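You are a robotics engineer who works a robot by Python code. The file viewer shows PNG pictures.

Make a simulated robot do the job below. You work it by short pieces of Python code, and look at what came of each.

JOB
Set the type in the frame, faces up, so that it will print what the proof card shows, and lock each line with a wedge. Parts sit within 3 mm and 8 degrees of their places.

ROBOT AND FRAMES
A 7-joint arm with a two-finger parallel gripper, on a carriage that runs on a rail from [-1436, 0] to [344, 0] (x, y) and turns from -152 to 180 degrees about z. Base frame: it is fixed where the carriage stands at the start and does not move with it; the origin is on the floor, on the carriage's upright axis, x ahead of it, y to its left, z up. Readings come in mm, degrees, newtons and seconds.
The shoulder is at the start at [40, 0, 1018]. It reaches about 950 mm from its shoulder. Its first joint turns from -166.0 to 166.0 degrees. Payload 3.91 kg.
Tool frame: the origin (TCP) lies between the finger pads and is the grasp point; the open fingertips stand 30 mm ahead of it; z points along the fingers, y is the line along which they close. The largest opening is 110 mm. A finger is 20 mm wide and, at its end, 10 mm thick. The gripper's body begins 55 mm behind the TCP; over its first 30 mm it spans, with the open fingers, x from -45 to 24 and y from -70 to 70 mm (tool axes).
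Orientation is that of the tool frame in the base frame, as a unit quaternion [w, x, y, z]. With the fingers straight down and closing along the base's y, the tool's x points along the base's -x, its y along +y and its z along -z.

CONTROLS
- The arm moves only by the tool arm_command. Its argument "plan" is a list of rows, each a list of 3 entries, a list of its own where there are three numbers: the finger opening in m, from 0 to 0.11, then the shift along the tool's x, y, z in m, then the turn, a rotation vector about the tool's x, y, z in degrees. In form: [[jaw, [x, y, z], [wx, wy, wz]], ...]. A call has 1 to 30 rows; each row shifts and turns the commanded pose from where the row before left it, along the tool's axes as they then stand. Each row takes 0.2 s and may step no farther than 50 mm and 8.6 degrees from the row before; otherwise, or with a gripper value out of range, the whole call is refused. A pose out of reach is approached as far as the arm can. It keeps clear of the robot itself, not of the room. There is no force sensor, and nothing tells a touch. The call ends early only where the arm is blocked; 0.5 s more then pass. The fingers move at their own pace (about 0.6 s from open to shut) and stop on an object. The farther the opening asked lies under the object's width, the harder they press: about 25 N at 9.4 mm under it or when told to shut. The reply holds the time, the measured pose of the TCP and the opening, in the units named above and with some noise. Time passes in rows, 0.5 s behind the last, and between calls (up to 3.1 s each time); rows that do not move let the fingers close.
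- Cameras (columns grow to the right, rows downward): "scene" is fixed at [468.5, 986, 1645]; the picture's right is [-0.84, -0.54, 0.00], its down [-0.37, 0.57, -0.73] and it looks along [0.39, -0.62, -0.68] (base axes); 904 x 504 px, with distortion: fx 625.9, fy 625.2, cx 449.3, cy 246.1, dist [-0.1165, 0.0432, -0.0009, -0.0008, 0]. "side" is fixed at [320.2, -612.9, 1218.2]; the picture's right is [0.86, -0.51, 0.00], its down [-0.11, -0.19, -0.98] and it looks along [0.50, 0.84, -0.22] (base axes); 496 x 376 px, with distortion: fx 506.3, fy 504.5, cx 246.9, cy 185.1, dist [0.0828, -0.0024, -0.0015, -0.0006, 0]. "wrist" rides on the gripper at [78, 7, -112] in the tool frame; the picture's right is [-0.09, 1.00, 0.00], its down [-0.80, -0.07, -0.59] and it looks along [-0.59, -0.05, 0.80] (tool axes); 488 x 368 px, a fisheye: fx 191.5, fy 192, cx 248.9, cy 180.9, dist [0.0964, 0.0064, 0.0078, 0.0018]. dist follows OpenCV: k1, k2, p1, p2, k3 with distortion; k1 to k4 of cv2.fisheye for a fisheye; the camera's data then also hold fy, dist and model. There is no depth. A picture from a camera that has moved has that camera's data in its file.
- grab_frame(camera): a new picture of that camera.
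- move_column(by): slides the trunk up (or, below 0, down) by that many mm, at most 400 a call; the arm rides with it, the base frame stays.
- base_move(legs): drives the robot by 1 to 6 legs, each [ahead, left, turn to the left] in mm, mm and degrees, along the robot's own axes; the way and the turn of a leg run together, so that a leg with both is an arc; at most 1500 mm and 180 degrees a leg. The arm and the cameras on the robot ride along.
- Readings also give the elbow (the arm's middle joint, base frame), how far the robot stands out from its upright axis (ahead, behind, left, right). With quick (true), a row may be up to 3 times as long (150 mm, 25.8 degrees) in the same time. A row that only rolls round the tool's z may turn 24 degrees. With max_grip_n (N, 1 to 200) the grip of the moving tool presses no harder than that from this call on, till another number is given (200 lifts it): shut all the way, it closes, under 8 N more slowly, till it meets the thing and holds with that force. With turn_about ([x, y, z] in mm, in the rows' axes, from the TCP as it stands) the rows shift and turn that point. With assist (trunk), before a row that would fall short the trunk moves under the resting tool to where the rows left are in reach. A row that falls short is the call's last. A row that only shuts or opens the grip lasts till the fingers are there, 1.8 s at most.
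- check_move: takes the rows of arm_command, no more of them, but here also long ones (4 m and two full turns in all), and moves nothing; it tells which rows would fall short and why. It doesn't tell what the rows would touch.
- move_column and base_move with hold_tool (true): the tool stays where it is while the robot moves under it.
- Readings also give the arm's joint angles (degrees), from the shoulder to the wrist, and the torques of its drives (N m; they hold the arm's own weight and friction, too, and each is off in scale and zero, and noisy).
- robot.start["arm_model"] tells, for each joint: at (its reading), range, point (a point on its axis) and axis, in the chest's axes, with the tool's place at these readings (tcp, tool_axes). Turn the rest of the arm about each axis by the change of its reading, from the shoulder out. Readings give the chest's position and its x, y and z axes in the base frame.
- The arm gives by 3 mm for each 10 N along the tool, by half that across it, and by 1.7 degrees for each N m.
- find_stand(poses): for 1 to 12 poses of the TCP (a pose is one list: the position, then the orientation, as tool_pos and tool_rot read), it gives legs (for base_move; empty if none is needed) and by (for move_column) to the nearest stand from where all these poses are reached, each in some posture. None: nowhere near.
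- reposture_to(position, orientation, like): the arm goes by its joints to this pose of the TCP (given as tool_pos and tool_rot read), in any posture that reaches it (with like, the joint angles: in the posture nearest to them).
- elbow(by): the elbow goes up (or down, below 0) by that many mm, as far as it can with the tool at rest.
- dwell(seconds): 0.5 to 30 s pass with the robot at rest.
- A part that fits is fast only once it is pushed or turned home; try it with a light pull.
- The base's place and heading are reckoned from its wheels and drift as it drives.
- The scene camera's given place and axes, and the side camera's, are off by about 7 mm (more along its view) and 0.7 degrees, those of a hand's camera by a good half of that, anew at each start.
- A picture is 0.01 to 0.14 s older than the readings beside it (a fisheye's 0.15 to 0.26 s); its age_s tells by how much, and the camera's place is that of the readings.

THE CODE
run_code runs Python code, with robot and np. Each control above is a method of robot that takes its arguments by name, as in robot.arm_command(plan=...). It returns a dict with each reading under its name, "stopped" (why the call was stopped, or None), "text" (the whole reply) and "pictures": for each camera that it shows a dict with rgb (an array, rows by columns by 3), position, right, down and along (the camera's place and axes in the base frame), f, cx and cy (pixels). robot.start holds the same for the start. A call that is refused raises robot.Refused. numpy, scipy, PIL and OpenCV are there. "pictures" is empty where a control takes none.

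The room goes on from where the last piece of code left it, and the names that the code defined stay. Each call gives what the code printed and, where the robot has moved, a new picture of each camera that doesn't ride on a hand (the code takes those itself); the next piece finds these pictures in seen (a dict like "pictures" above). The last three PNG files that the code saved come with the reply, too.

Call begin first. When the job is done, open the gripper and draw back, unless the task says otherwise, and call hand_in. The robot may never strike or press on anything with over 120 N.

Request:
begin()

```text
The code runs in /workdir/runs/start0.
time: 0.0
tool_pos: [428.3, -173.5, 1064.4]
tool_rot: [0.0, 0.001, 1.0, 0.0]
finger_gap: 110.3
joint angles: [31.0, 7.1, 7.4, 108.3, -1.0, 64.6, -23.2]
joint torques: [-0.2, -11.37, 0.09, -7.9, 0.08, -0.03, 0.05]
elbow: [118.5, -39.5, 1393.1]
trunk travel left (down, up): [-463.0, 127.0]
robot x, y, heading: [1.8, 0.3, -0.1]
stands out: [554.0, 1646.0, 271.0, 244.0]
chest position: [0.4, -0.1, 1017.5]
chest axes: [[1.0, 0.0, 0.0], [0.0, 1.0, 0.0], [0.0, 0.0, 1.0]]
at 0 s; pictures: scene, side
```

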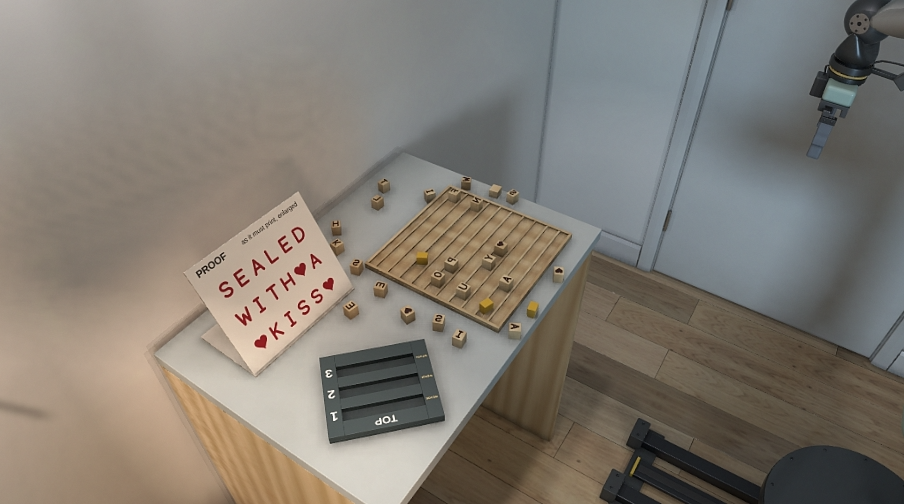

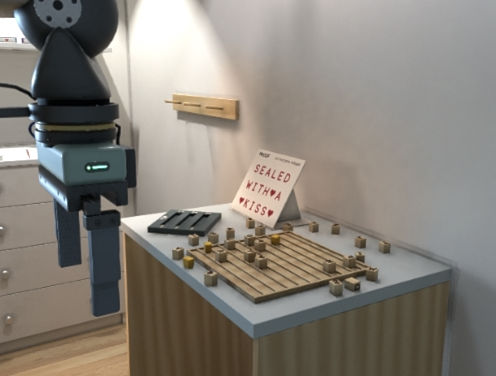

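```python
import cv2, json
from PIL import Image
print(robot.start.keys())
for k,v in robot.start.items():
    if k not in('pictures',): print(k, v)
for c,p in robot.start['pictures'].items():
    print(c,{k:(v if k!='rgb' else v.shape) for k,v in p.items()})
im=robot.start['pictures']['scene']['rgb']
Image.fromarray(im[140:460,170:620]).resize((1350,960),Image.LANCZOS).save('a.png')
r=robot.grab_frame(camera='wrist')
p=r['pictures']['wrist']
print({k:(v if k!='rgb' else v.shape) for k,v in p.items()})
Image.fromarray(p['rgb']).resize((976,736),Image.LANCZOS).save('b.png')
```

```text
dict_keys(['stopped', 'text', 'time', 'tool_pos', 'tool_rot', 'finger_gap', 'joint angles', 'joint torques', 'elbow', 'trunk travel left (down, up)', 'robot x, y, heading', 'stands out', 'chest position', 'chest axes', 'pictures', 'arm_model'])
stopped None
text time: 0.0
tool_pos: [428.3, -173.5, 1064.4]
tool_rot: [0.0, 0.001, 1.0, 0.0]
finger_gap: 110.3
joint angles: [31.0, 7.1, 7.4, 108.3, -1.0, 64.6, -23.2]
joint torques: [-0.2, -11.37, 0.09, -7.9, 0.08, -0.03, 0.05]
elbow: [118.5, -39.5, 1393.1]
trunk travel left (down, up): [-463.0, 127.0]
robot x, y, heading: [1.8, 0.3, -0.1]
stands out: [554.0, 1646.0, 271.0, 244.0]
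chest position: [0.4, -0.1, 1017.5]
chest axes: [[1.0, 0.0, 0.0], [0.0, 1.0, 0.0], [0.0, 0.0, 1.0]]
time 0.0
tool_pos [428.3, -173.5, 1064.4]
tool_rot [0.0, 0.001, 1.0, 0.0]
finger_gap 110.3
joint angles [31.0, 7.1, 7.4, 108.3, -1.0, 64.6, -23.2]
joint torques [-0.2, -11.37, 0.09, -7.9, 0.08, -0.03, 0.05]
elbow [118.5, -39.5, 1393.1]
trunk travel left (down, up) [-463.0, 127.0]
robot x, y, heading [1.8, 0.3, -0.1]
stands out [554.0, 1646.0, 271.0, 244.0]
chest position [0.4, -0.1, 1017.5]
chest axes [[1.0, 0.0, 0.0], [0.0, 1.0, 0.0], [0.0, 0.0, 1.0]]
arm_model {'at': [30.95, 7.11, 7.35, 108.35, -1.01, 64.6, -23.22], 'range': [[-164.0, 164.0], [-84.0, 118.0], [-147.0, 147.0], [2.0, 147.0], [-164.0, 164.0], [-115.0, 115.0], [-172.0, 172.0]], 'point': [[40.0, 0.0, -160.0], [40.0, 0.0, 0.0], [52.1, -7.3, 113.1], [114.7, -39.2, 372.4], [225.0, -87.2, 357.2], [428.2, -174.4, 252.2], [428.2, -174.4, 182.2]], 'axis': [[0.0, 0.0, -1.0], [0.5143, 0.8576, 0.0], [0.1061, -0.0636, 0.9923], [0.4012, 0.9159, 0.0158], [0.8302, -0.3562, -0.4289], [0.3943, 0.919, -0.0001], [0.0, -0.0001, -1.0]], 'slides': [False, False, False, False, False, False, False], 'tcp': [428.2, -174.4, 47.2], 'tool_axes': [[-1.0, 0.0001, 0.0], [0.0001, 1.0, -0.0001], [0.0, -0.0001, -1.0]]}
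scene {'position': array([ 468.5,  986. , 1645. ]), 'right': array([-0.8426, -0.5385,  0.    ]), 'down': array([-0.3669,  0.5741, -0.732 ]), 'along': array([ 0.3942, -0.6168, -0.6813]), 'f': 625.9, 'cx': 449.3, 'cy': 246.1, 'fy': 625.2, 'dist': array([-0.1165,  0.0432, -0.0009, -0.0008,  0.    ]), 'model': 'radial', 'age_s': 0.041, 'rgb': (504, 904, 3)}
wrist {'position': array([ 350. , -167.6, 1175.5]), 'right': array([8.780e-02, 9.961e-01, 3.000e-04]), 'down': array([ 0.8006, -0.0707,  0.595 ]), 'along': array([ 0.5928, -0.0519, -0.8037]), 'f': 191.5, 'cx': 248.9, 'cy': 180.9, 'fy': 192.0, 'dist': array([0.0964, 0.0064, 0.0078, 0.0018]), 'model': 'fisheye', 'age_s': 0.182, 'rgb': (368, 488, 3)}
side {'position': array([ 320.2, -612.9, 1218.2]), 'right': array([ 0.8575, -0.5145,  0.    ]), 'down': array([-0.1129, -0.1882, -0.9756]), 'along': array([ 0.5019,  0.8366, -0.2194]), 'f': 506.3, 'cx': 246.9, 'cy': 185.1, 'fy': 504.5, 'dist': array([ 0.0828, -0.0024, -0.0015, -0.0006,  0.    ]), 'model': 'radial', 'age_s': 0.041, 'rgb': (376, 496, 3)}
{'position': array([ 350. , -167.6, 1175.5]), 'right': array([8.780e-02, 9.961e-01, 3.000e-04]), 'down': array([ 0.8006, -0.0707,  0.595 ]), 'along': array([ 0.5928, -0.0519, -0.8037]), 'f': 191.5, 'cx': 248.9, 'cy': 180.9, 'fy': 192.0, 'dist': array([0.0964, 0.0064, 0.0078, 0.0018]), 'model': 'fisheye', 'age_s': 0.182, 'rgb': (368, 488, 3)}
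at 0 s; pictures: a.png, b.png
```

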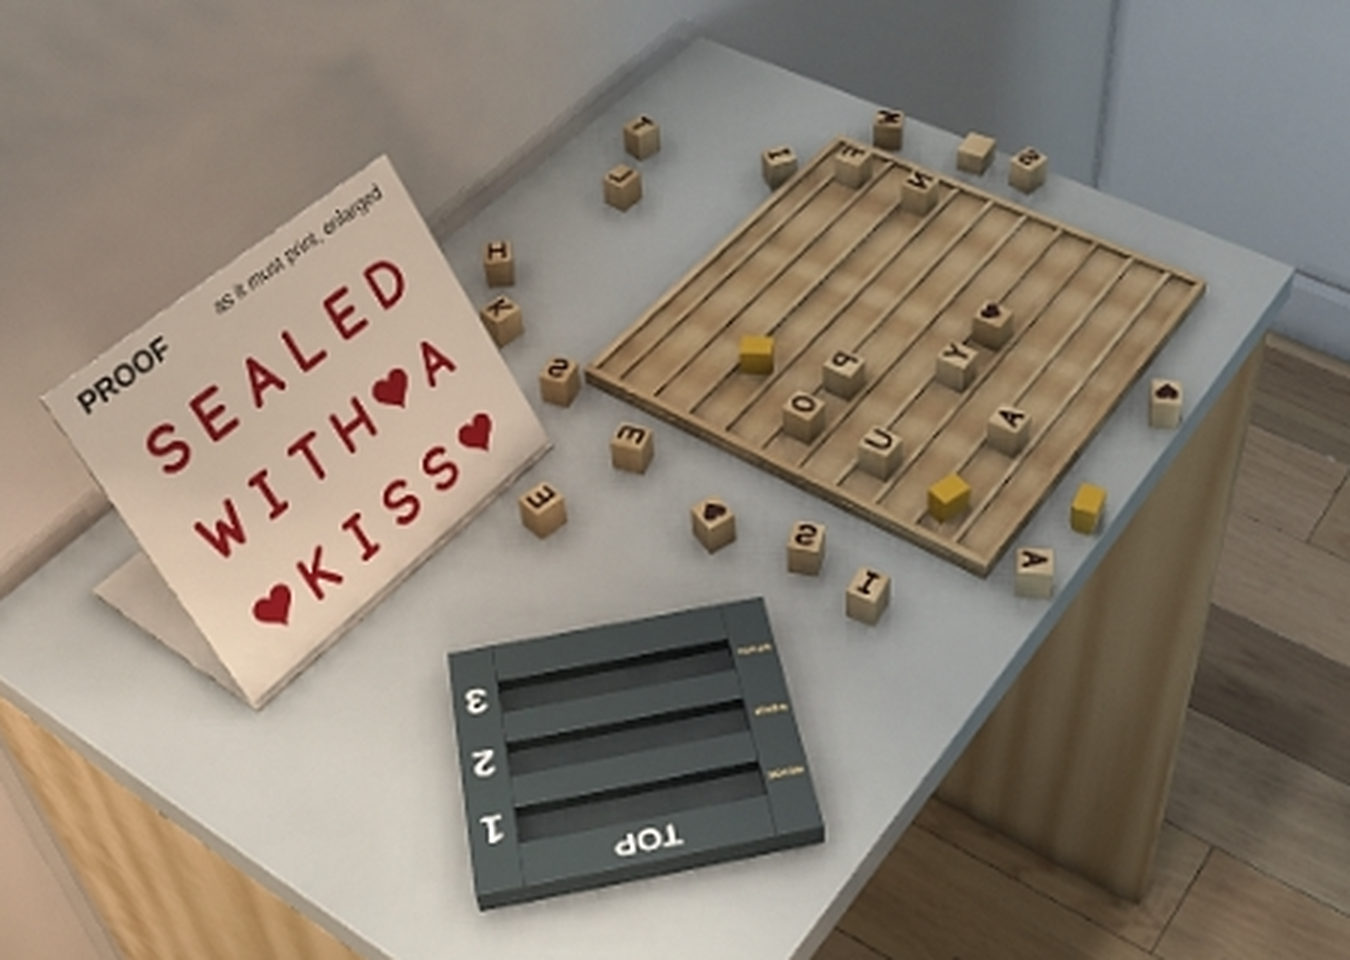

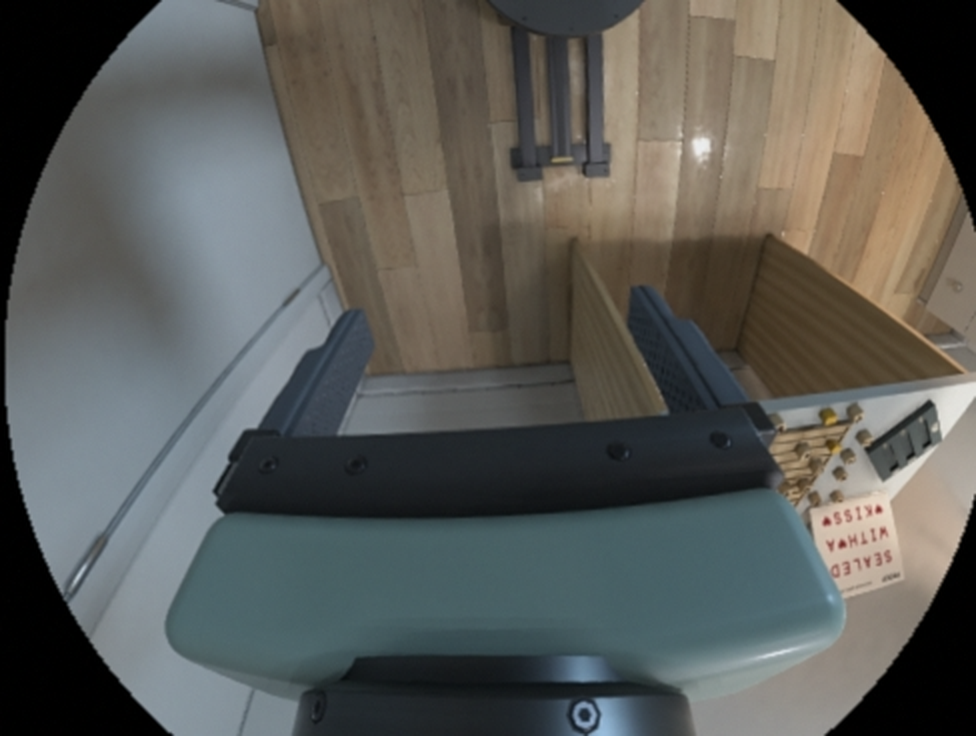

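```python
from scipy.spatial.transform import Rotation as Rot
np.set_printoptions(precision=2,suppress=True,linewidth=160)
def camR(p): 
    R=np.array([p['right'],p['down'],p['along']],float)
    U,S,Vt=np.linalg.svd(R); return U@Vt
def camK(p): return np.array([[p['f'],0,p['cx']],[0,p.get('fy',p['f']),p['cy']],[0,0,1.]])
def proj(p,X):
    X=np.asarray(X,float); sh=X.shape[:-1]; X=X.reshape(-1,3)
    Y=(X-p['position'])@camR(p).T
    d=p['dist']
    if p['model']=='fisheye':
        r=np.hypot(Y[:,0],Y[:,1]); th=np.arctan2(r,Y[:,2])
        td=th*(1+d[0]*th**2+d[1]*th**4+d[2]*th**6+d[3]*th**8)
        s=td/np.maximum(r,1e-9); x=Y[:,0]*s; y=Y[:,1]*s
    else:
        a=Y[:,0]/Y[:,2]; b=Y[:,1]/Y[:,2]; r2=a*a+b*b
        k=1+d[0]*r2+d[1]*r2**2+d[4]*r2**3
        x=a*k+2*d[2]*a*b+d[3]*(r2+2*a*a); y=b*k+d[2]*(r2+2*b*b)+2*d[3]*a*b
    return np.stack([p['f']*x+p['cx'],p['fy']*y+p['cy']],-1).reshape(sh+(2,))
def ray(p,uv):
    uv=np.asarray(uv,float).reshape(-1,2); d=p['dist']
    if p['model']=='fisheye':
        x=(uv[:,0]-p['cx'])/p['f']; y=(uv[:,1]-p['cy'])/p['fy']; td=np.hypot(x,y); th=td.copy()
        for i in range(30):
            f=th*(1+d[0]*th**2+d[1]*th**4+d[2]*th**6+d[3]*th**8)-td
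            df=1+3*d[0]*th**2+5*d[1]*th**4+7*d[2]*th**6+9*d[3]*th**8
            th-=f/df
        s=np.sin(th)/np.maximum(td,1e-9); v=np.stack([x*s,y*s,np.cos(th)],-1)
    else:
        n=cv2.undistortPoints(uv.reshape(-1,1,2),camK(p),np.array(d)).reshape(-1,2)
        v=np.c_[n,np.ones(len(n))]; v/=np.linalg.norm(v,axis=1)[:,None]
    return v@camR(p)
def onz(p,uv,z):
    v=ray(p,uv); t=(z-p['position'][2])/v[:,2]
    return p['position']+v*t[:,None]
def tri(obs):
    A=np.zeros((3,3)); b=np.zeros(3)
    for p,uv in obs:
        v=ray(p,uv)[0]; M=np.eye(3)-np.outer(v,v); A+=M; b+=M@p['position']
    X=np.linalg.solve(A,b)
    return X,[np.round(proj(p,X)-uv,1) for p,uv in obs]
S0=robot.start['pictures']['scene']; D0=robot.start['pictures']['side']
print(tri([(S0,(601.5,229.5)),(D0,(252,324))]))
print(tri([(S0,(404,152.5)),(D0,(452,268))]))
print(tri([(S0,(298,192)),(D0,(306,161))]))
print(tri([(S0,(183.5,272.5)),(D0,(260,149))]))
print(tri([(S0,(533,306)),(D0,(188.5,259))]))
Image.fromarray(D0['rgb'][130:350,110:470]).resize((1440,880),Image.LANCZOS).save('a.png')
```

```text
(array([715.64,  30.02, 816.97]), [array([0., 0.]), array([ 0., -0.])])
(array([1204.19,   27.71,  817.14]), [array([0.4, 1.2]), array([ 1. , -1.1])])
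(array([1127.18,  425.83,  993.47]), [array([1.1, 3. ]), array([ 1.3, -1.6])])
(array([1136.94,  663.13,  994.77]), [array([1.9, 4.2]), array([ 1.5, -1.7])])
(array([731.01, 305.09, 836.16]), [array([0.7, 0.9]), array([ 0.8, -0.5])])
at 0 s; pictures: a.png
```

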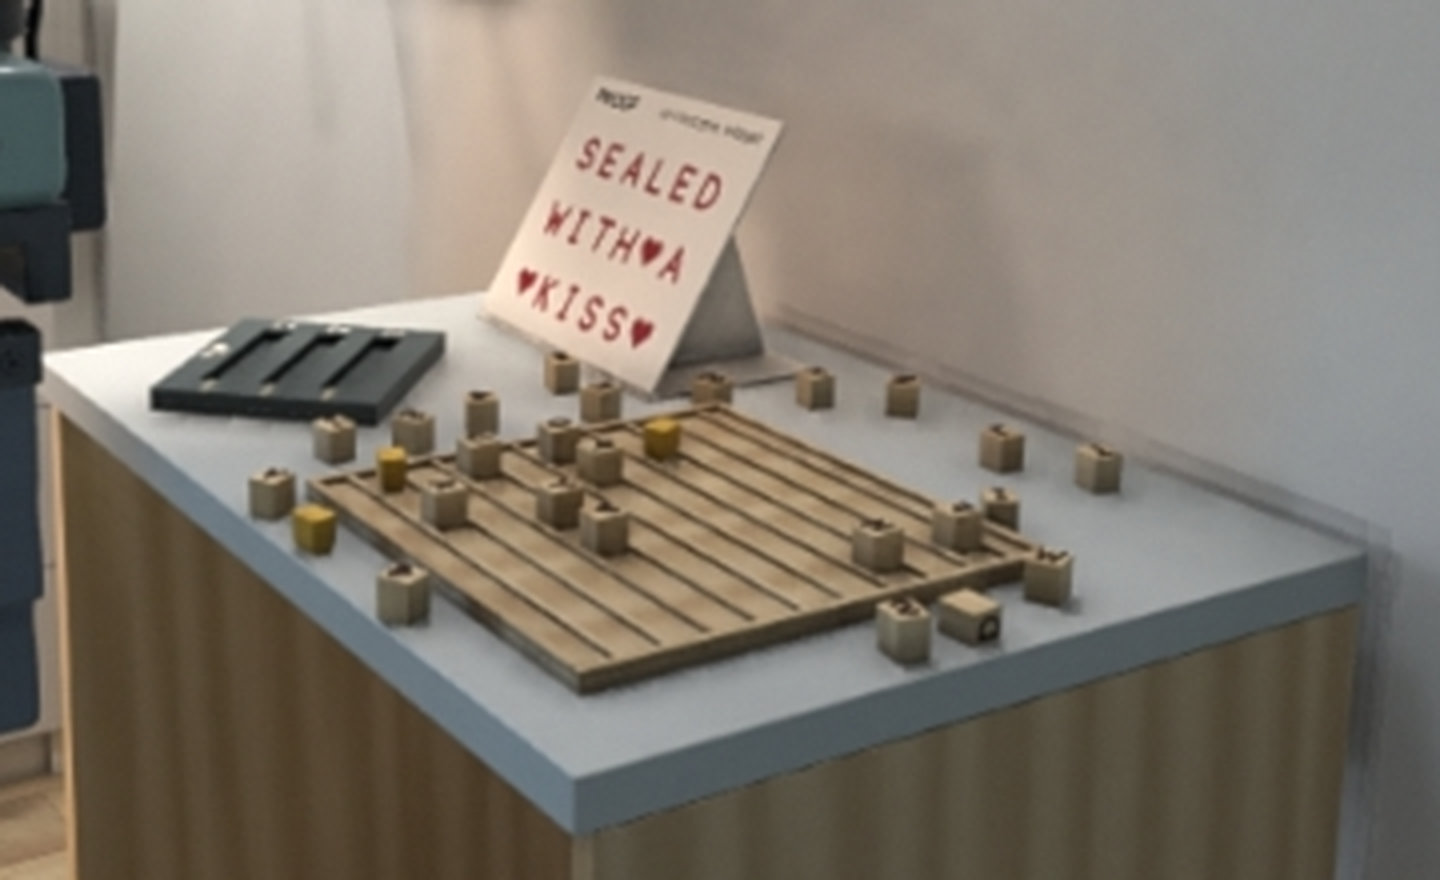

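```python
def ortho(p,z,x0,x1,y0,y1,s=2.0,grid=50,interp=cv2.INTER_CUBIC):
    # picture: up = +x, left = +y (seen from above)
    H=int((x1-x0)*s); W=int((y1-y0)*s)
    xs=x1-(np.arange(H))/s; ys=y1-(np.arange(W))/s
    X=np.stack([np.repeat(xs[:,None],W,1),np.repeat(ys[None],H,0),np.full((H,W),float(z))],-1)
    uv=proj(p,X).astype(np.float32)
    im=cv2.remap(p['rgb'],uv[...,0],uv[...,1],interp)
    im=np.ascontiguousarray(im)
    if grid:
        for x in np.arange(np.ceil(x0/grid)*grid,x1,grid):
            r=int(round((x1-x)*s)); cv2.line(im,(0,r),(12,r),(0,255,255),1); cv2.putText(im,str(int(x)),(14,r+4),0,0.4,(0,255,255),1)
        for y in np.arange(np.ceil(y0/grid)*grid,y1,grid):
            c=int(round((y1-y)*s)); cv2.line(im,(c,0),(c,12),(0,255,255),1); cv2.putText(im,str(int(y)),(c-12,24),0,0.4,(0,255,255),1)
        for x in np.arange(np.ceil(x0/grid)*grid,x1,grid):
            for y in np.arange(np.ceil(y0/grid)*grid,y1,grid):
                cv2.circle(im,(int(round((y1-y)*s)),int(round((x1-x)*s))),1,(0,255,255),-1)
    return im
def save(im,n): Image.fromarray(im).save(n)
save(ortho(S0,840,680,1230,0,760,2.0),'a.png')
```

```text
at 0 s; pictures: a.png
```

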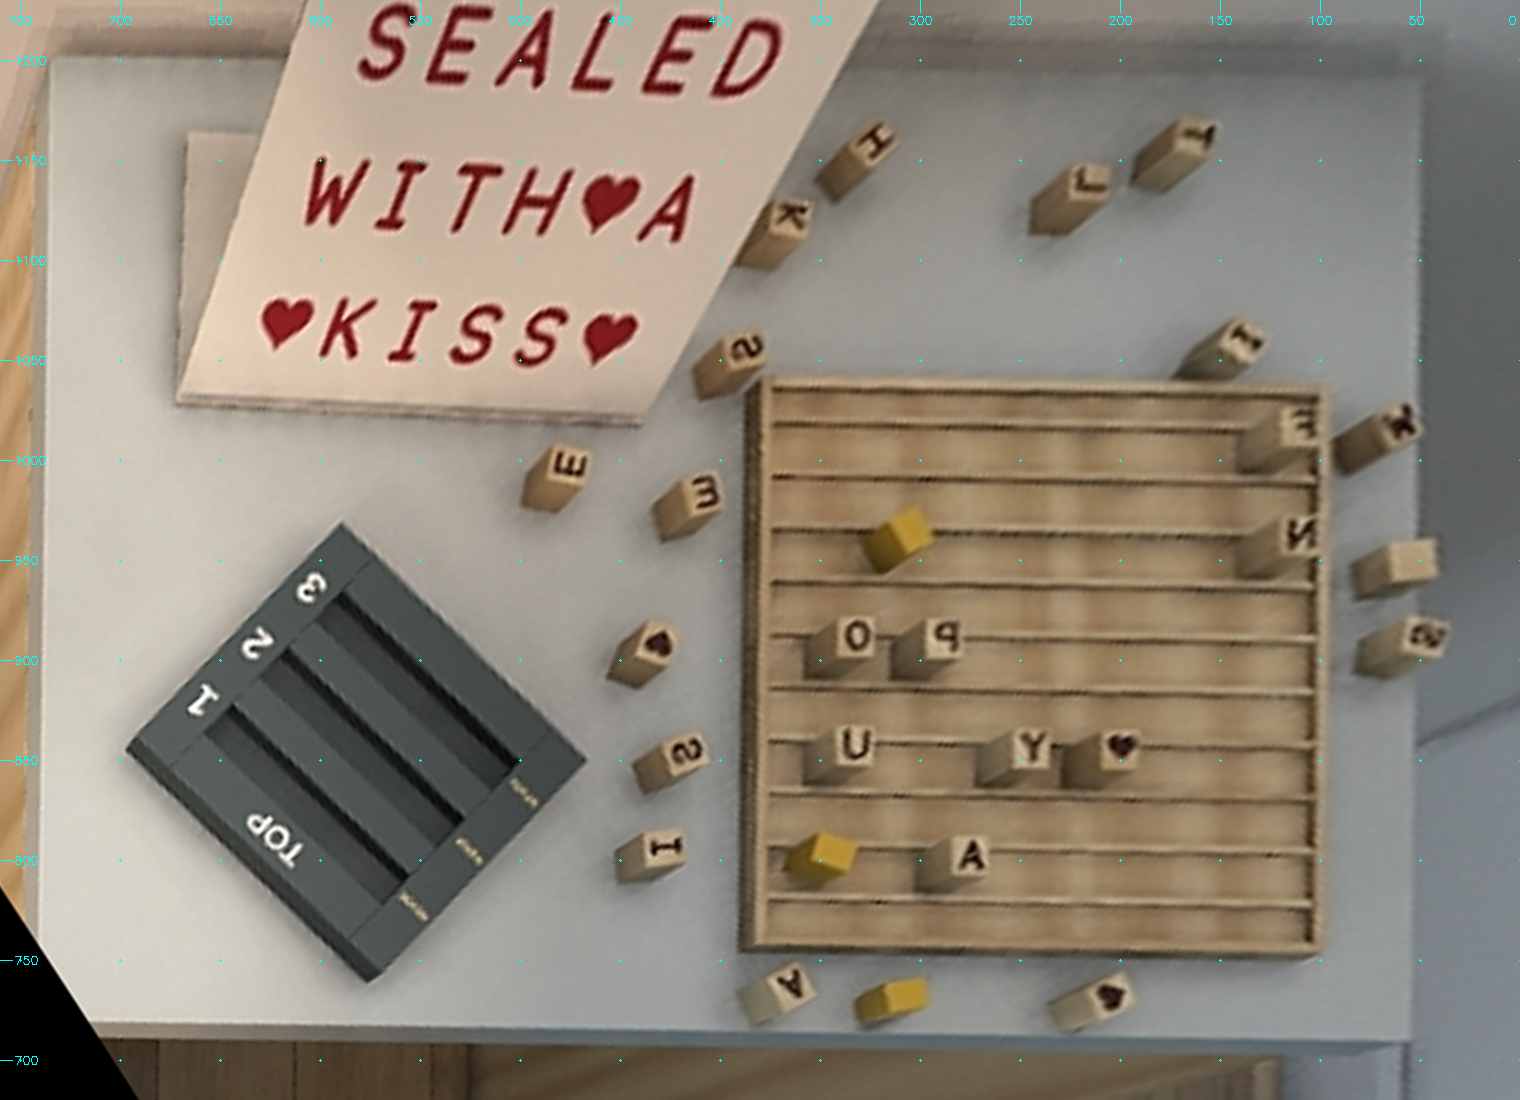

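```python
r=robot.base_move(legs=[[342,0,0]])
print(r['text'])
r=robot.base_move(legs=[[0,0,35]])
print(r['text'])
p=robot.grab_frame(camera='wrist')['pictures']['wrist']
save(cv2.resize(p['rgb'],None,fx=2.5,fy=2.5,interpolation=cv2.INTER_CUBIC),'a.png')
```

```text
time: 2.4
tool_pos: [773.8, -174.5, 1064.6]
tool_rot: [0.0, 0.001, 1.0, 0.0]
finger_gap: 110.3
joint angles: [31.0, 7.1, 7.4, 108.3, -1.0, 64.6, -23.2]
joint torques: [-0.08, -11.15, -0.21, -7.81, 0.07, -0.05, 0.02]
elbow: [458.9, -37.2, 1389.7]
trunk travel left (down, up): [-463.0, 127.0]
robot x, y, heading: [345.8, 2.4, -0.1]
stands out: [481.0, 1992.0, 271.0, 244.0]
chest position: [345.6, -0.2, 1016.6]
chest axes: [[1.0, 0.0, -0.0002], [0.0, 1.0, 0.0], [0.0002, 0.0, 1.0]]
time: 4.5
tool_pos: [797.4, 102.1, 1064.2]
tool_rot: [0.0, -0.3, 0.954, 0.0]
finger_gap: 110.3
joint angles: [30.9, 7.1, 7.4, 108.3, -1.0, 64.6, -23.2]
joint torques: [-0.02, -11.43, -0.12, -8.01, 0.16, -0.03, -0.02]
elbow: [463.0, 34.6, 1390.7]
trunk travel left (down, up): [-463.0, 127.0]
robot x, y, heading: [342.8, -0.5, 34.9]
stands out: [481.0, 1701.0, 1236.0, 244.0]
chest position: [345.4, -0.2, 1016.6]
chest axes: [[0.82, 0.5724, 0.0], [-0.5724, 0.82, 0.0], [0.0, 0.0, 1.0]]
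at 5 s; pictures: scene, side, a.png
```

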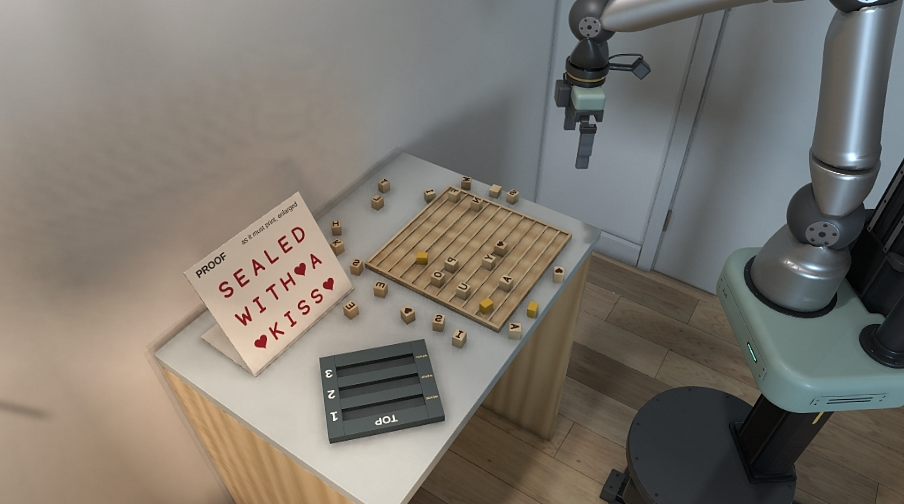

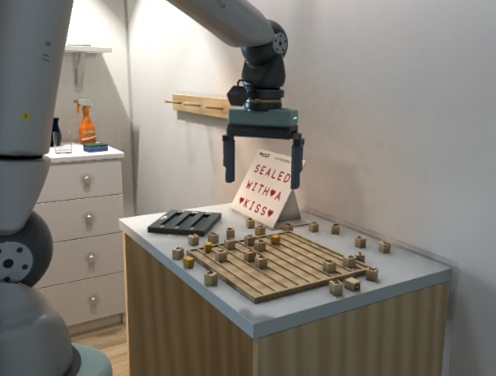

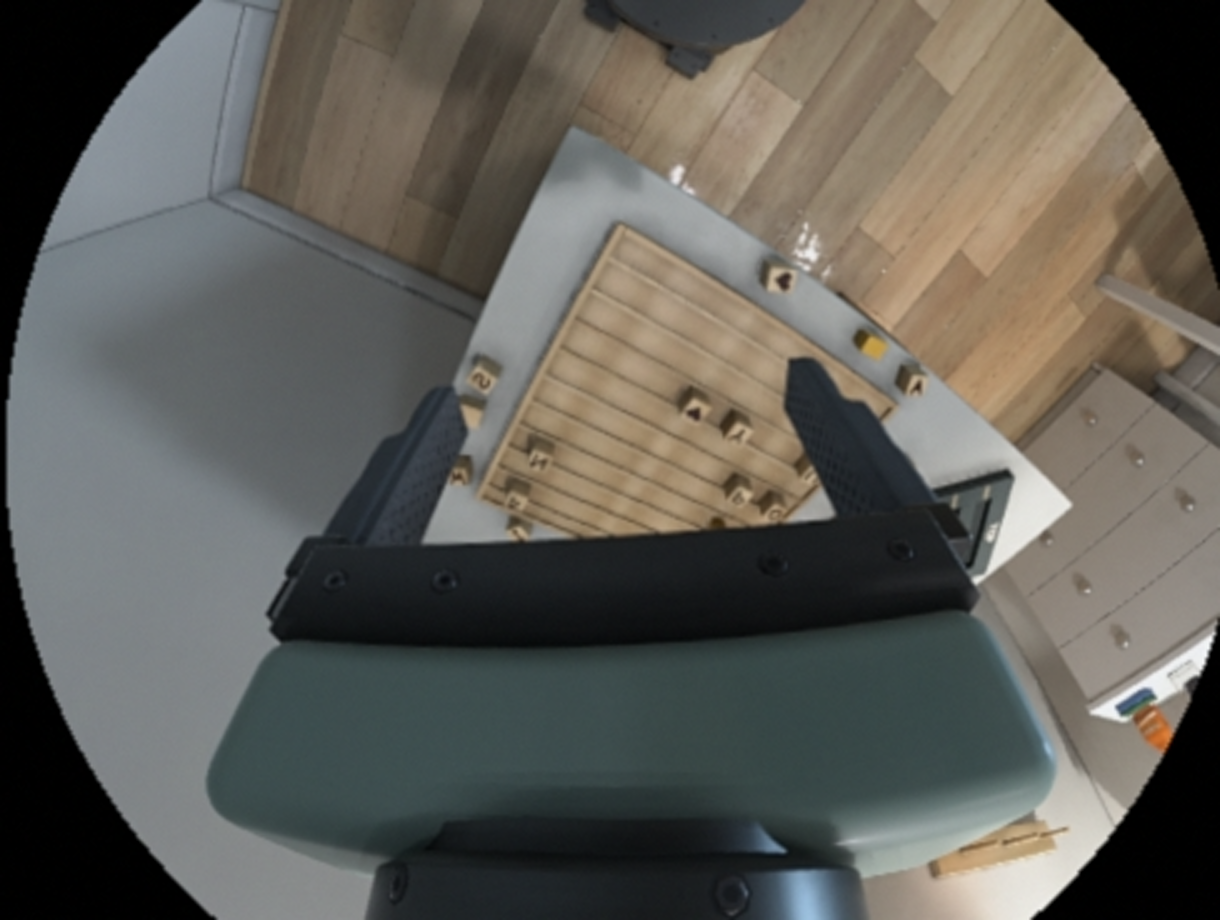

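```python
AM=robot.start['arm_model']
def q2R(q): return Rot.from_quat([q[1],q[2],q[3],q[0]]).as_matrix()
def R2q(R):
    q=Rot.from_matrix(R).as_quat(); return [float(q[3]),float(q[0]),float(q[1]),float(q[2])]
def Rz(a): return Rot.from_euler('z',a,degrees=True).as_matrix()
def Ry(a): return Rot.from_euler('y',a,degrees=True).as_matrix()
def Rx(a): return Rot.from_euler('x',a,degrees=True).as_matrix()
R0=np.diag([-1.,1,-1])
def ori(yaw,lean=0,roll=0): return Rz(yaw)@Rx(roll)@Ry(-lean)@R0
def angs(R):
    M=R@R0.T; a=Rot.from_matrix(M).as_euler('ZXY',degrees=True); return np.array([a[0],-a[2],a[1]])
ST={}
def upd(r):
    ST['r']=r; ST['p']=np.array(r['tool_pos'],float); ST['R']=q2R(r['tool_rot']); ST['gap']=r['finger_gap']; ST['q']=np.array(r['joint angles'])
    return r
def fk(q,chest=None):
    r=ST['r']; Cp=np.array(r['chest position']); CR=np.array(r['chest axes']).T
    if chest is not None: Cp=chest
    R=np.eye(3); t=np.zeros(3); pts=[]
    for i in range(7):
        a=np.array(AM['axis'][i]); a=a/np.linalg.norm(a); pt=np.array(AM['point'][i])
        pts.append(Cp+CR@(R@pt+t))
        Ri=Rot.from_rotvec(a*np.radians(q[i]-AM['at'][i])).as_matrix()
        t=R@(pt-Ri@pt)+t; R=R@Ri
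    return Cp+CR@(R@np.array(AM['tcp'])+t), CR@R@np.array(AM['tool_axes']).T, np.array(pts)
r=upd(robot.grab_frame(camera='wrist'))
print(r.keys())
print(fk(ST['q']), ST['p'], angs(ST['R']))
SH=fk(ST['q'])[2][1]
def wr(p,R): return np.linalg.norm(np.array(p)-205*R[:,2]-SH)
for nm,xy in dict(l1=(870,645),l3=(925,590),H=(1160,322),T=(1163,160),K=(1122,365),L=(1140,215),S=(1055,385),E=(997,474)).items():
    yaw=np.degrees(np.arctan2(xy[1]-SH[1],xy[0]-SH[0]))
    print(nm,round(yaw),[ (l,round(wr(np.array([*xy,835])-30*ori(yaw,l)[:,2],ori(yaw,l)))) for l in (0,10,15,20,25,30,35,40)])
```

```text
Traceback (most recent call last):
  File "code5", line 27, in <module>
    r=upd(robot.grab_frame(camera='wrist'))
  File "code5", line 15, in upd
    ST['r']=r; ST['p']=np.array(r['tool_pos'],float); ST['R']=q2R(r['tool_rot']); ST['gap']=r['finger_gap']; ST['q']=np.array(r['joint angles'])
                                ~^^^^^^^^^^^^
KeyError: 'tool_pos'
at 5 s; pictures: none, as the robot has not moved
```

```python
print(robot.grab_frame(camera='wrist')['text'])
r=upd(robot.dwell(seconds=0.5))
print(r.keys())
print(fk(ST['q']), ST['p'], angs(ST['R']))
SH=fk(ST['q'])[2][1]
def wr(p,R): return np.linalg.norm(np.array(p)-205*R[:,2]-SH)
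for nm,xy in dict(l1=(870,645),l3=(925,590),H=(1160,322),T=(1163,160),K=(1122,365),L=(1140,215),S=(1055,385),E=(997,474)).items():
    yaw=np.degrees(np.arctan2(xy[1]-SH[1],xy[0]-SH[0]))
    print(nm,round(yaw),[ (l,round(wr(np.array([*xy,835])-30*ori(yaw,l)[:,2],ori(yaw,l)))) for l in (0,10,15,20,25,30,35,40)])
print(robot.check_move(plan=[[0.11,[-0.1,0,0.0],[0,0,0]],[0.11,[-0.1,0,0.0],[0,0,0]],[0.11,[-0.1,0,0.0],[0,0,0]],[0.11,[-0.1,0,0.0],[0,0,0]]])['text'])
```

```text
taken
dict_keys(['stopped', 'text', 'time', 'tool_pos', 'tool_rot', 'finger_gap', 'joint angles', 'joint torques', 'elbow', 'trunk travel left (down, up)', 'robot x, y, heading', 'stands out', 'chest position', 'chest axes', 'pictures'])
(array([ 796.62,  101.97, 1064.18]), array([[-0.82, -0.57,  0.  ],
       [-0.57,  0.82,  0.  ],
       [-0.  , -0.  , -1.  ]]), array([[ 378.2 ,   22.7 ,  856.6 ],
       [ 378.2 ,   22.7 , 1016.6 ],
       [ 392.28,   23.62, 1129.7 ],
       [ 461.83,   33.27, 1389.02],
       [ 579.77,   57.04, 1373.94],
       [ 796.41,  101.88, 1269.18],
       [ 796.48,  101.91, 1199.18]])) [ 797.4  102.1 1064.2] [34.91 -0.    0.  ]
l1 52 [(0, 795), (10, 754), (15, 734), (20, 714), (25, 695), (30, 676), (35, 658), (40, 642)]
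l3 46 [(0, 790), (10, 749), (15, 729), (20, 709), (25, 689), (30, 671), (35, 653), (40, 637)]
H 21 [(0, 839), (10, 798), (15, 778), (20, 758), (25, 738), (30, 720), (35, 702), (40, 686)]
T 10 [(0, 799), (10, 758), (15, 737), (20, 717), (25, 698), (30, 680), (35, 662), (40, 646)]
K 25 [(0, 821), (10, 780), (15, 759), (20, 739), (25, 720), (30, 702), (35, 684), (40, 668)]
L 14 [(0, 788), (10, 747), (15, 726), (20, 706), (25, 687), (30, 669), (35, 651), (40, 635)]
S 28 [(0, 770), (10, 729), (15, 708), (20, 688), (25, 669), (30, 651), (35, 633), (40, 617)]
E 36 [(0, 768), (10, 727), (15, 707), (20, 687), (25, 667), (30, 649), (35, 631), (40, 615)]
would fall short: row 3, 4 (row 3: the arm is stretched; short by 7.0 mm and 0.0 degrees; no clear posture reaches the last pose from here; with assist the robot looks for a place from which the rows are in reach)
at 5 s; pictures: scene, side
```

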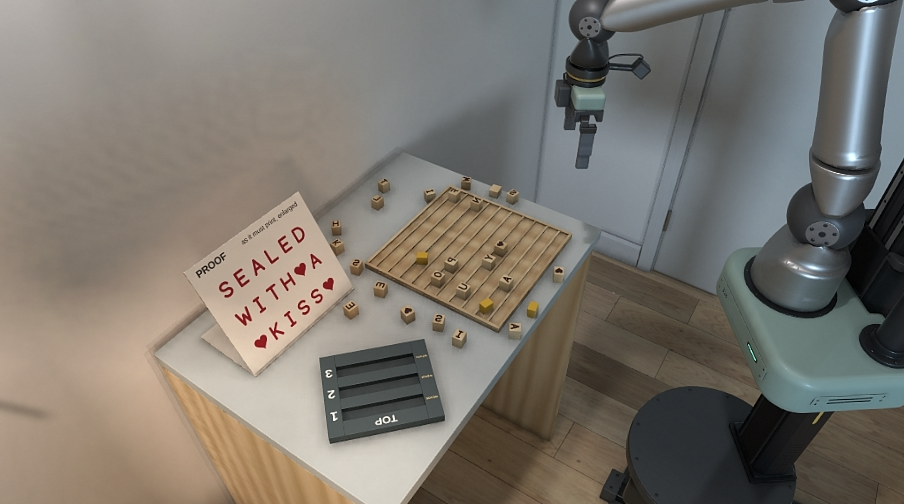

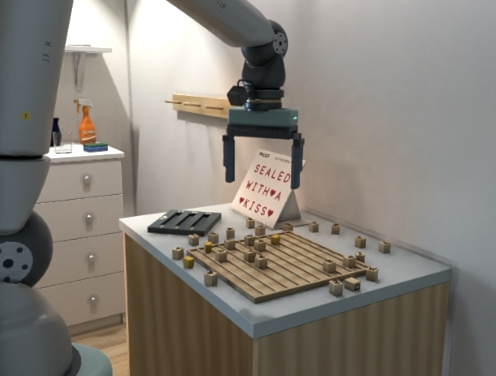

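```python
import pickle, time
CMD={'p':ST['p'].copy(),'R':ST['R'].copy(),'jaw':0.11}
def mkrows(p0,R0_,p1,R1,jaw,step=40,rstep=7.5,n=None,piv=None):
    rv=Rot.from_matrix(R0_.T@R1).as_rotvec()
    piv=np.zeros(3) if piv is None else np.array(piv,float)
    a=p0+R0_@piv; b=p1+R1@piv
    if n is None: n=int(max(1,np.ceil(max(np.linalg.norm(p1-p0),np.linalg.norm(b-a))/step),np.ceil(np.degrees(np.linalg.norm(rv))/rstep)))
    rows=[]; pp,RR=p0,R0_
    for i in range(1,n+1):
        Rn=R0_@Rot.from_rotvec(rv*i/n).as_matrix(); pn=a+(b-a)*i/n-Rn@piv
        rows.append([float(jaw),[float(v) for v in RR.T@(pn-pp)/1000],[float(v) for v in np.degrees(rv/n)]]); pp,RR=pn,Rn
    return rows
class Stop(Exception): pass
def send(rows,**kw):
    for i in range(0,len(rows),30):
        r=upd(robot.arm_command(plan=rows[i:i+30],**kw))
        if r['stopped'] or 'short' in r['text']:
            print('STOPPED',r['text']); CMD['p']=ST['p'].copy(); CMD['R']=ST['R'].copy(); raise Stop()
    return r
def go(p=None,R=None,jaw=None,step=40,rstep=7.5,hold=0,piv=None,**kw):
    p=CMD['p'] if p is None else np.array(p,float); R=CMD['R'] if R is None else R
    jaw=CMD['jaw'] if jaw is None else jaw
    rows=mkrows(CMD['p'],CMD['R'],p,R,jaw,step,rstep,piv=piv)+[[float(jaw),[0,0,0],[0,0,0]]]*hold
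    CMD['jaw']=jaw
    r=send(rows,**kw); CMD['p']=p.copy(); CMD['R']=R.copy()
    return r
def err(): return ST['p']-CMD['p'], np.degrees(Rot.from_matrix(ST['R']@CMD['R'].T).as_rotvec())
PICS=[]
def snap(wait=0.5):
    if wait: upd(robot.dwell(seconds=wait))
    p=dict(robot.grab_frame(camera='wrist')['pictures']['wrist']); p['tp']=ST['p'].copy(); p['tR']=ST['R'].copy(); p['gap']=ST['gap']; p['q']=ST['q'].copy(); p['id']=len(PICS)
    PICS.append(p); return p
def big(p,n='a.png',f=3,box=(0,0,488,240)):
    save(cv2.resize(p['rgb'][box[1]:box[3],box[0]:box[2]],None,fx=f,fy=f,interpolation=cv2.INTER_CUBIC),n)
go([850,150,930],ori(15,10),hold=1); print(err()); big(snap(),'a.png'); print(err())
go([950,110,930],ori(10,10),hold=1); print(err()); big(snap(),'b.png'); print(err())
go([1070,180,930],ori(12,20),hold=1); print(err()); big(snap(),'c.png'); print(err())
print(ST['r']['text'])
```

```text
(array([-1.5, -0.2, -1.9]), array([ 0.05,  0.17, -0.  ]))
(array([-1.6, -0.4, -1.6]), array([0.04, 0.17, 0.11]))
(array([-2.5, -0.4, -0.4]), array([0.12, 0.34, 0.14]))
(array([-2.7, -0.3, -0.5]), array([0.12, 0.34, 0.14]))
(array([-1. , -0.7, -0.1]), array([0.29, 0.1 , 0.18]))
(array([-1.2, -1. ,  0.1]), array([ 0.19, -0.02,  0.16]))
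time: 10.3
tool_pos: [1068.8, 179.0, 930.1]
tool_rot: [0.173, -0.104, 0.979, 0.02]
finger_gap: 110.3
joint angles: [23.5, 46.2, 2.3, 71.0, -2.3, 42.8, 2.0]
joint torques: [-0.19, -22.67, 0.03, -8.29, 0.1, -0.46, 0.05]
elbow: [672.8, 84.6, 1255.4]
trunk travel left (down, up): [-463.0, 127.0]
robot x, y, heading: [342.8, -0.5, 34.9]
stands out: [738.0, 1701.0, 1237.0, 336.0]
chest position: [345.4, -0.2, 1016.6]
chest axes: [[0.8199, 0.5725, 0.0], [-0.5725, 0.8199, 0.0], [0.0, 0.0, 1.0]]
at 10 s; pictures: scene, side, a.png, b.png, c.png
```

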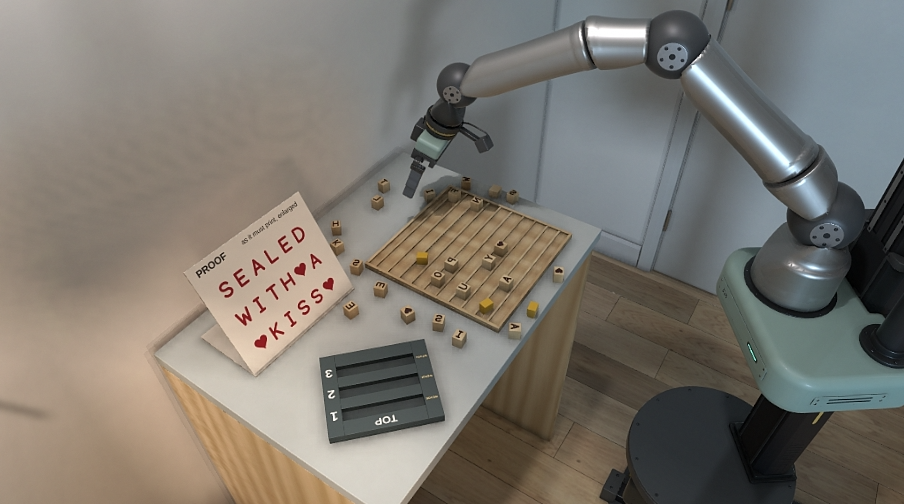

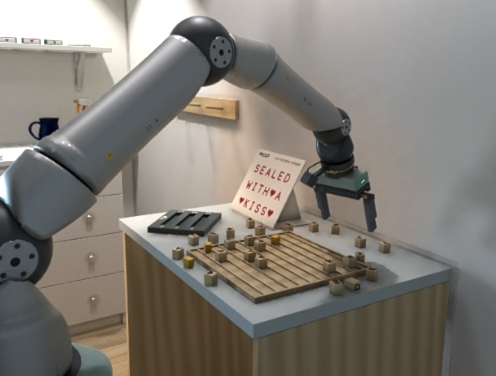

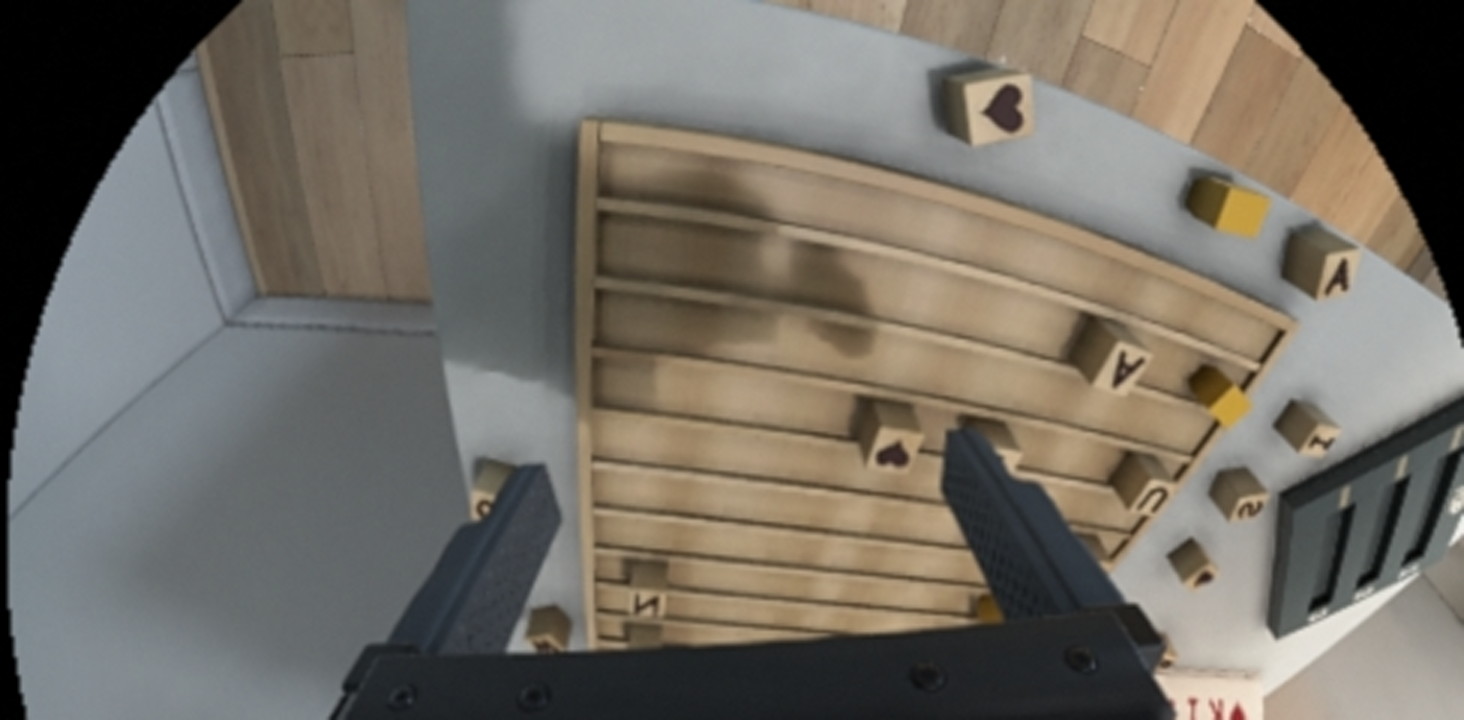

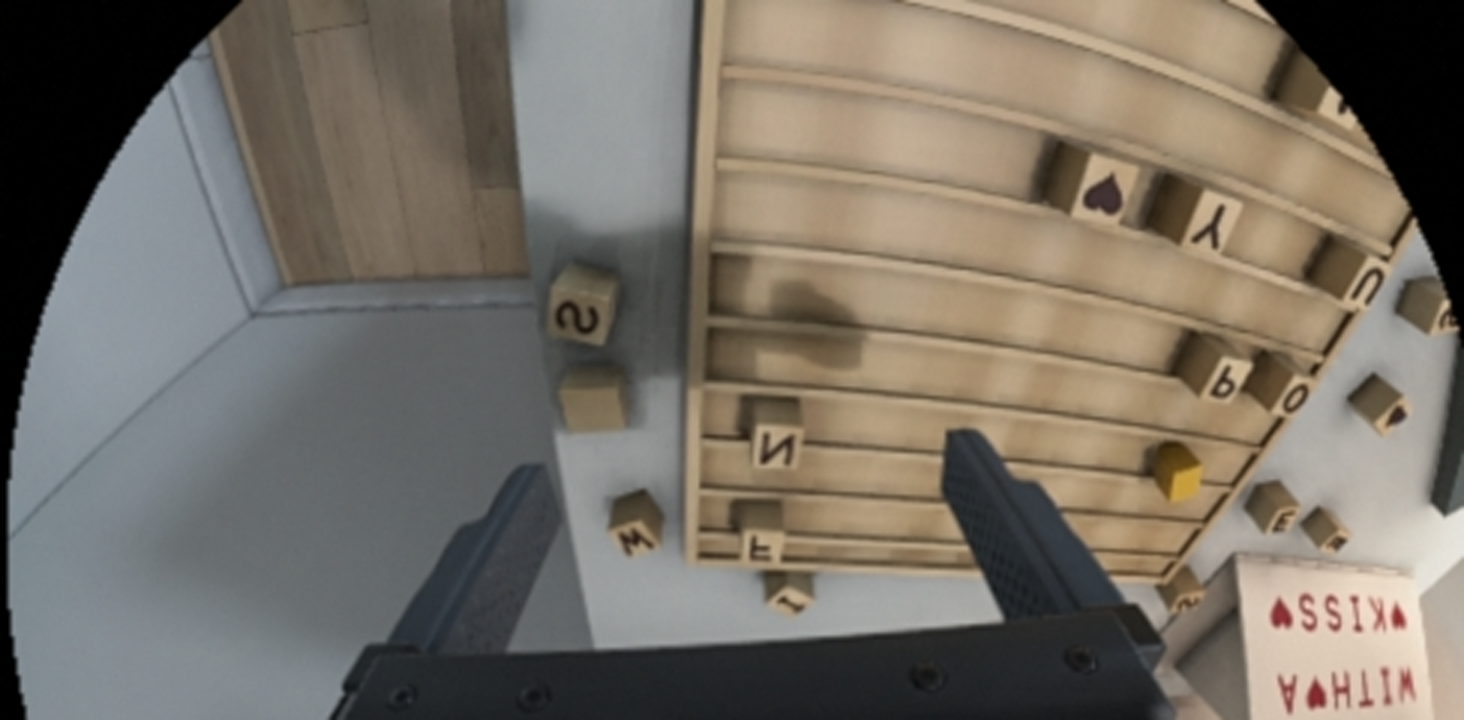

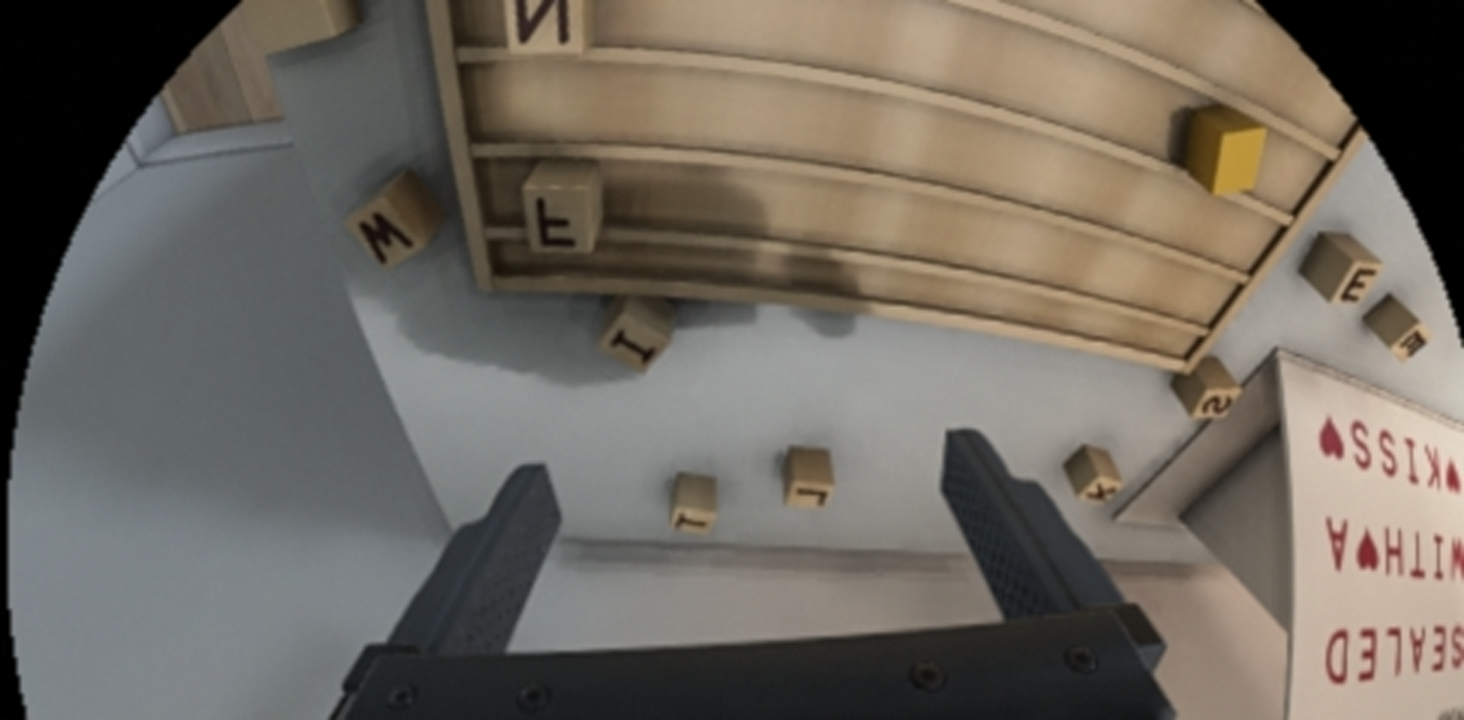

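```python
go([1090,280,925],ori(15,24),hold=1); print(err()); big(snap(),'a.png')
go([950,280,930],ori(25,10))
go([950,390,925],ori(30,10),hold=1); print(err()); big(snap(),'b.png')
go([850,580,925],ori(47,15),hold=1); print(err()); big(snap(),'c.png')
print(ST['r']['text'])
```

```text
(array([-0.6,  0.3, -1.6]), array([ 0.09,  0.15, -0.05]))
(array([-1.3,  0.6, -0.2]), array([-0.3 ,  0.07, -0.25]))
(array([-1.5,  0.1,  1.1]), array([-0.04,  0.08, -0.07]))
time: 17.1
tool_pos: [848.6, 580.0, 926.0]
tool_rot: [0.119, -0.395, 0.91, 0.052]
finger_gap: 110.3
joint angles: [-10.5, 53.3, 9.7, 57.9, -10.6, 54.6, 8.5]
joint torques: [-0.12, -24.57, 1.02, -7.99, 0.06, -0.34, 0.06]
elbow: [603.4, 261.7, 1218.9]
trunk travel left (down, up): [-463.0, 127.0]
robot x, y, heading: [342.8, -0.5, 34.9]
stands out: [775.0, 1701.0, 1237.0, 215.0]
chest position: [345.4, 1.9, 1017.6]
chest axes: [[0.8199, 0.5725, 0.0], [-0.5725, 0.8199, 0.0], [0.0, 0.0, 1.0]]
at 17 s; pictures: scene, side, a.png, b.png, c.png
```

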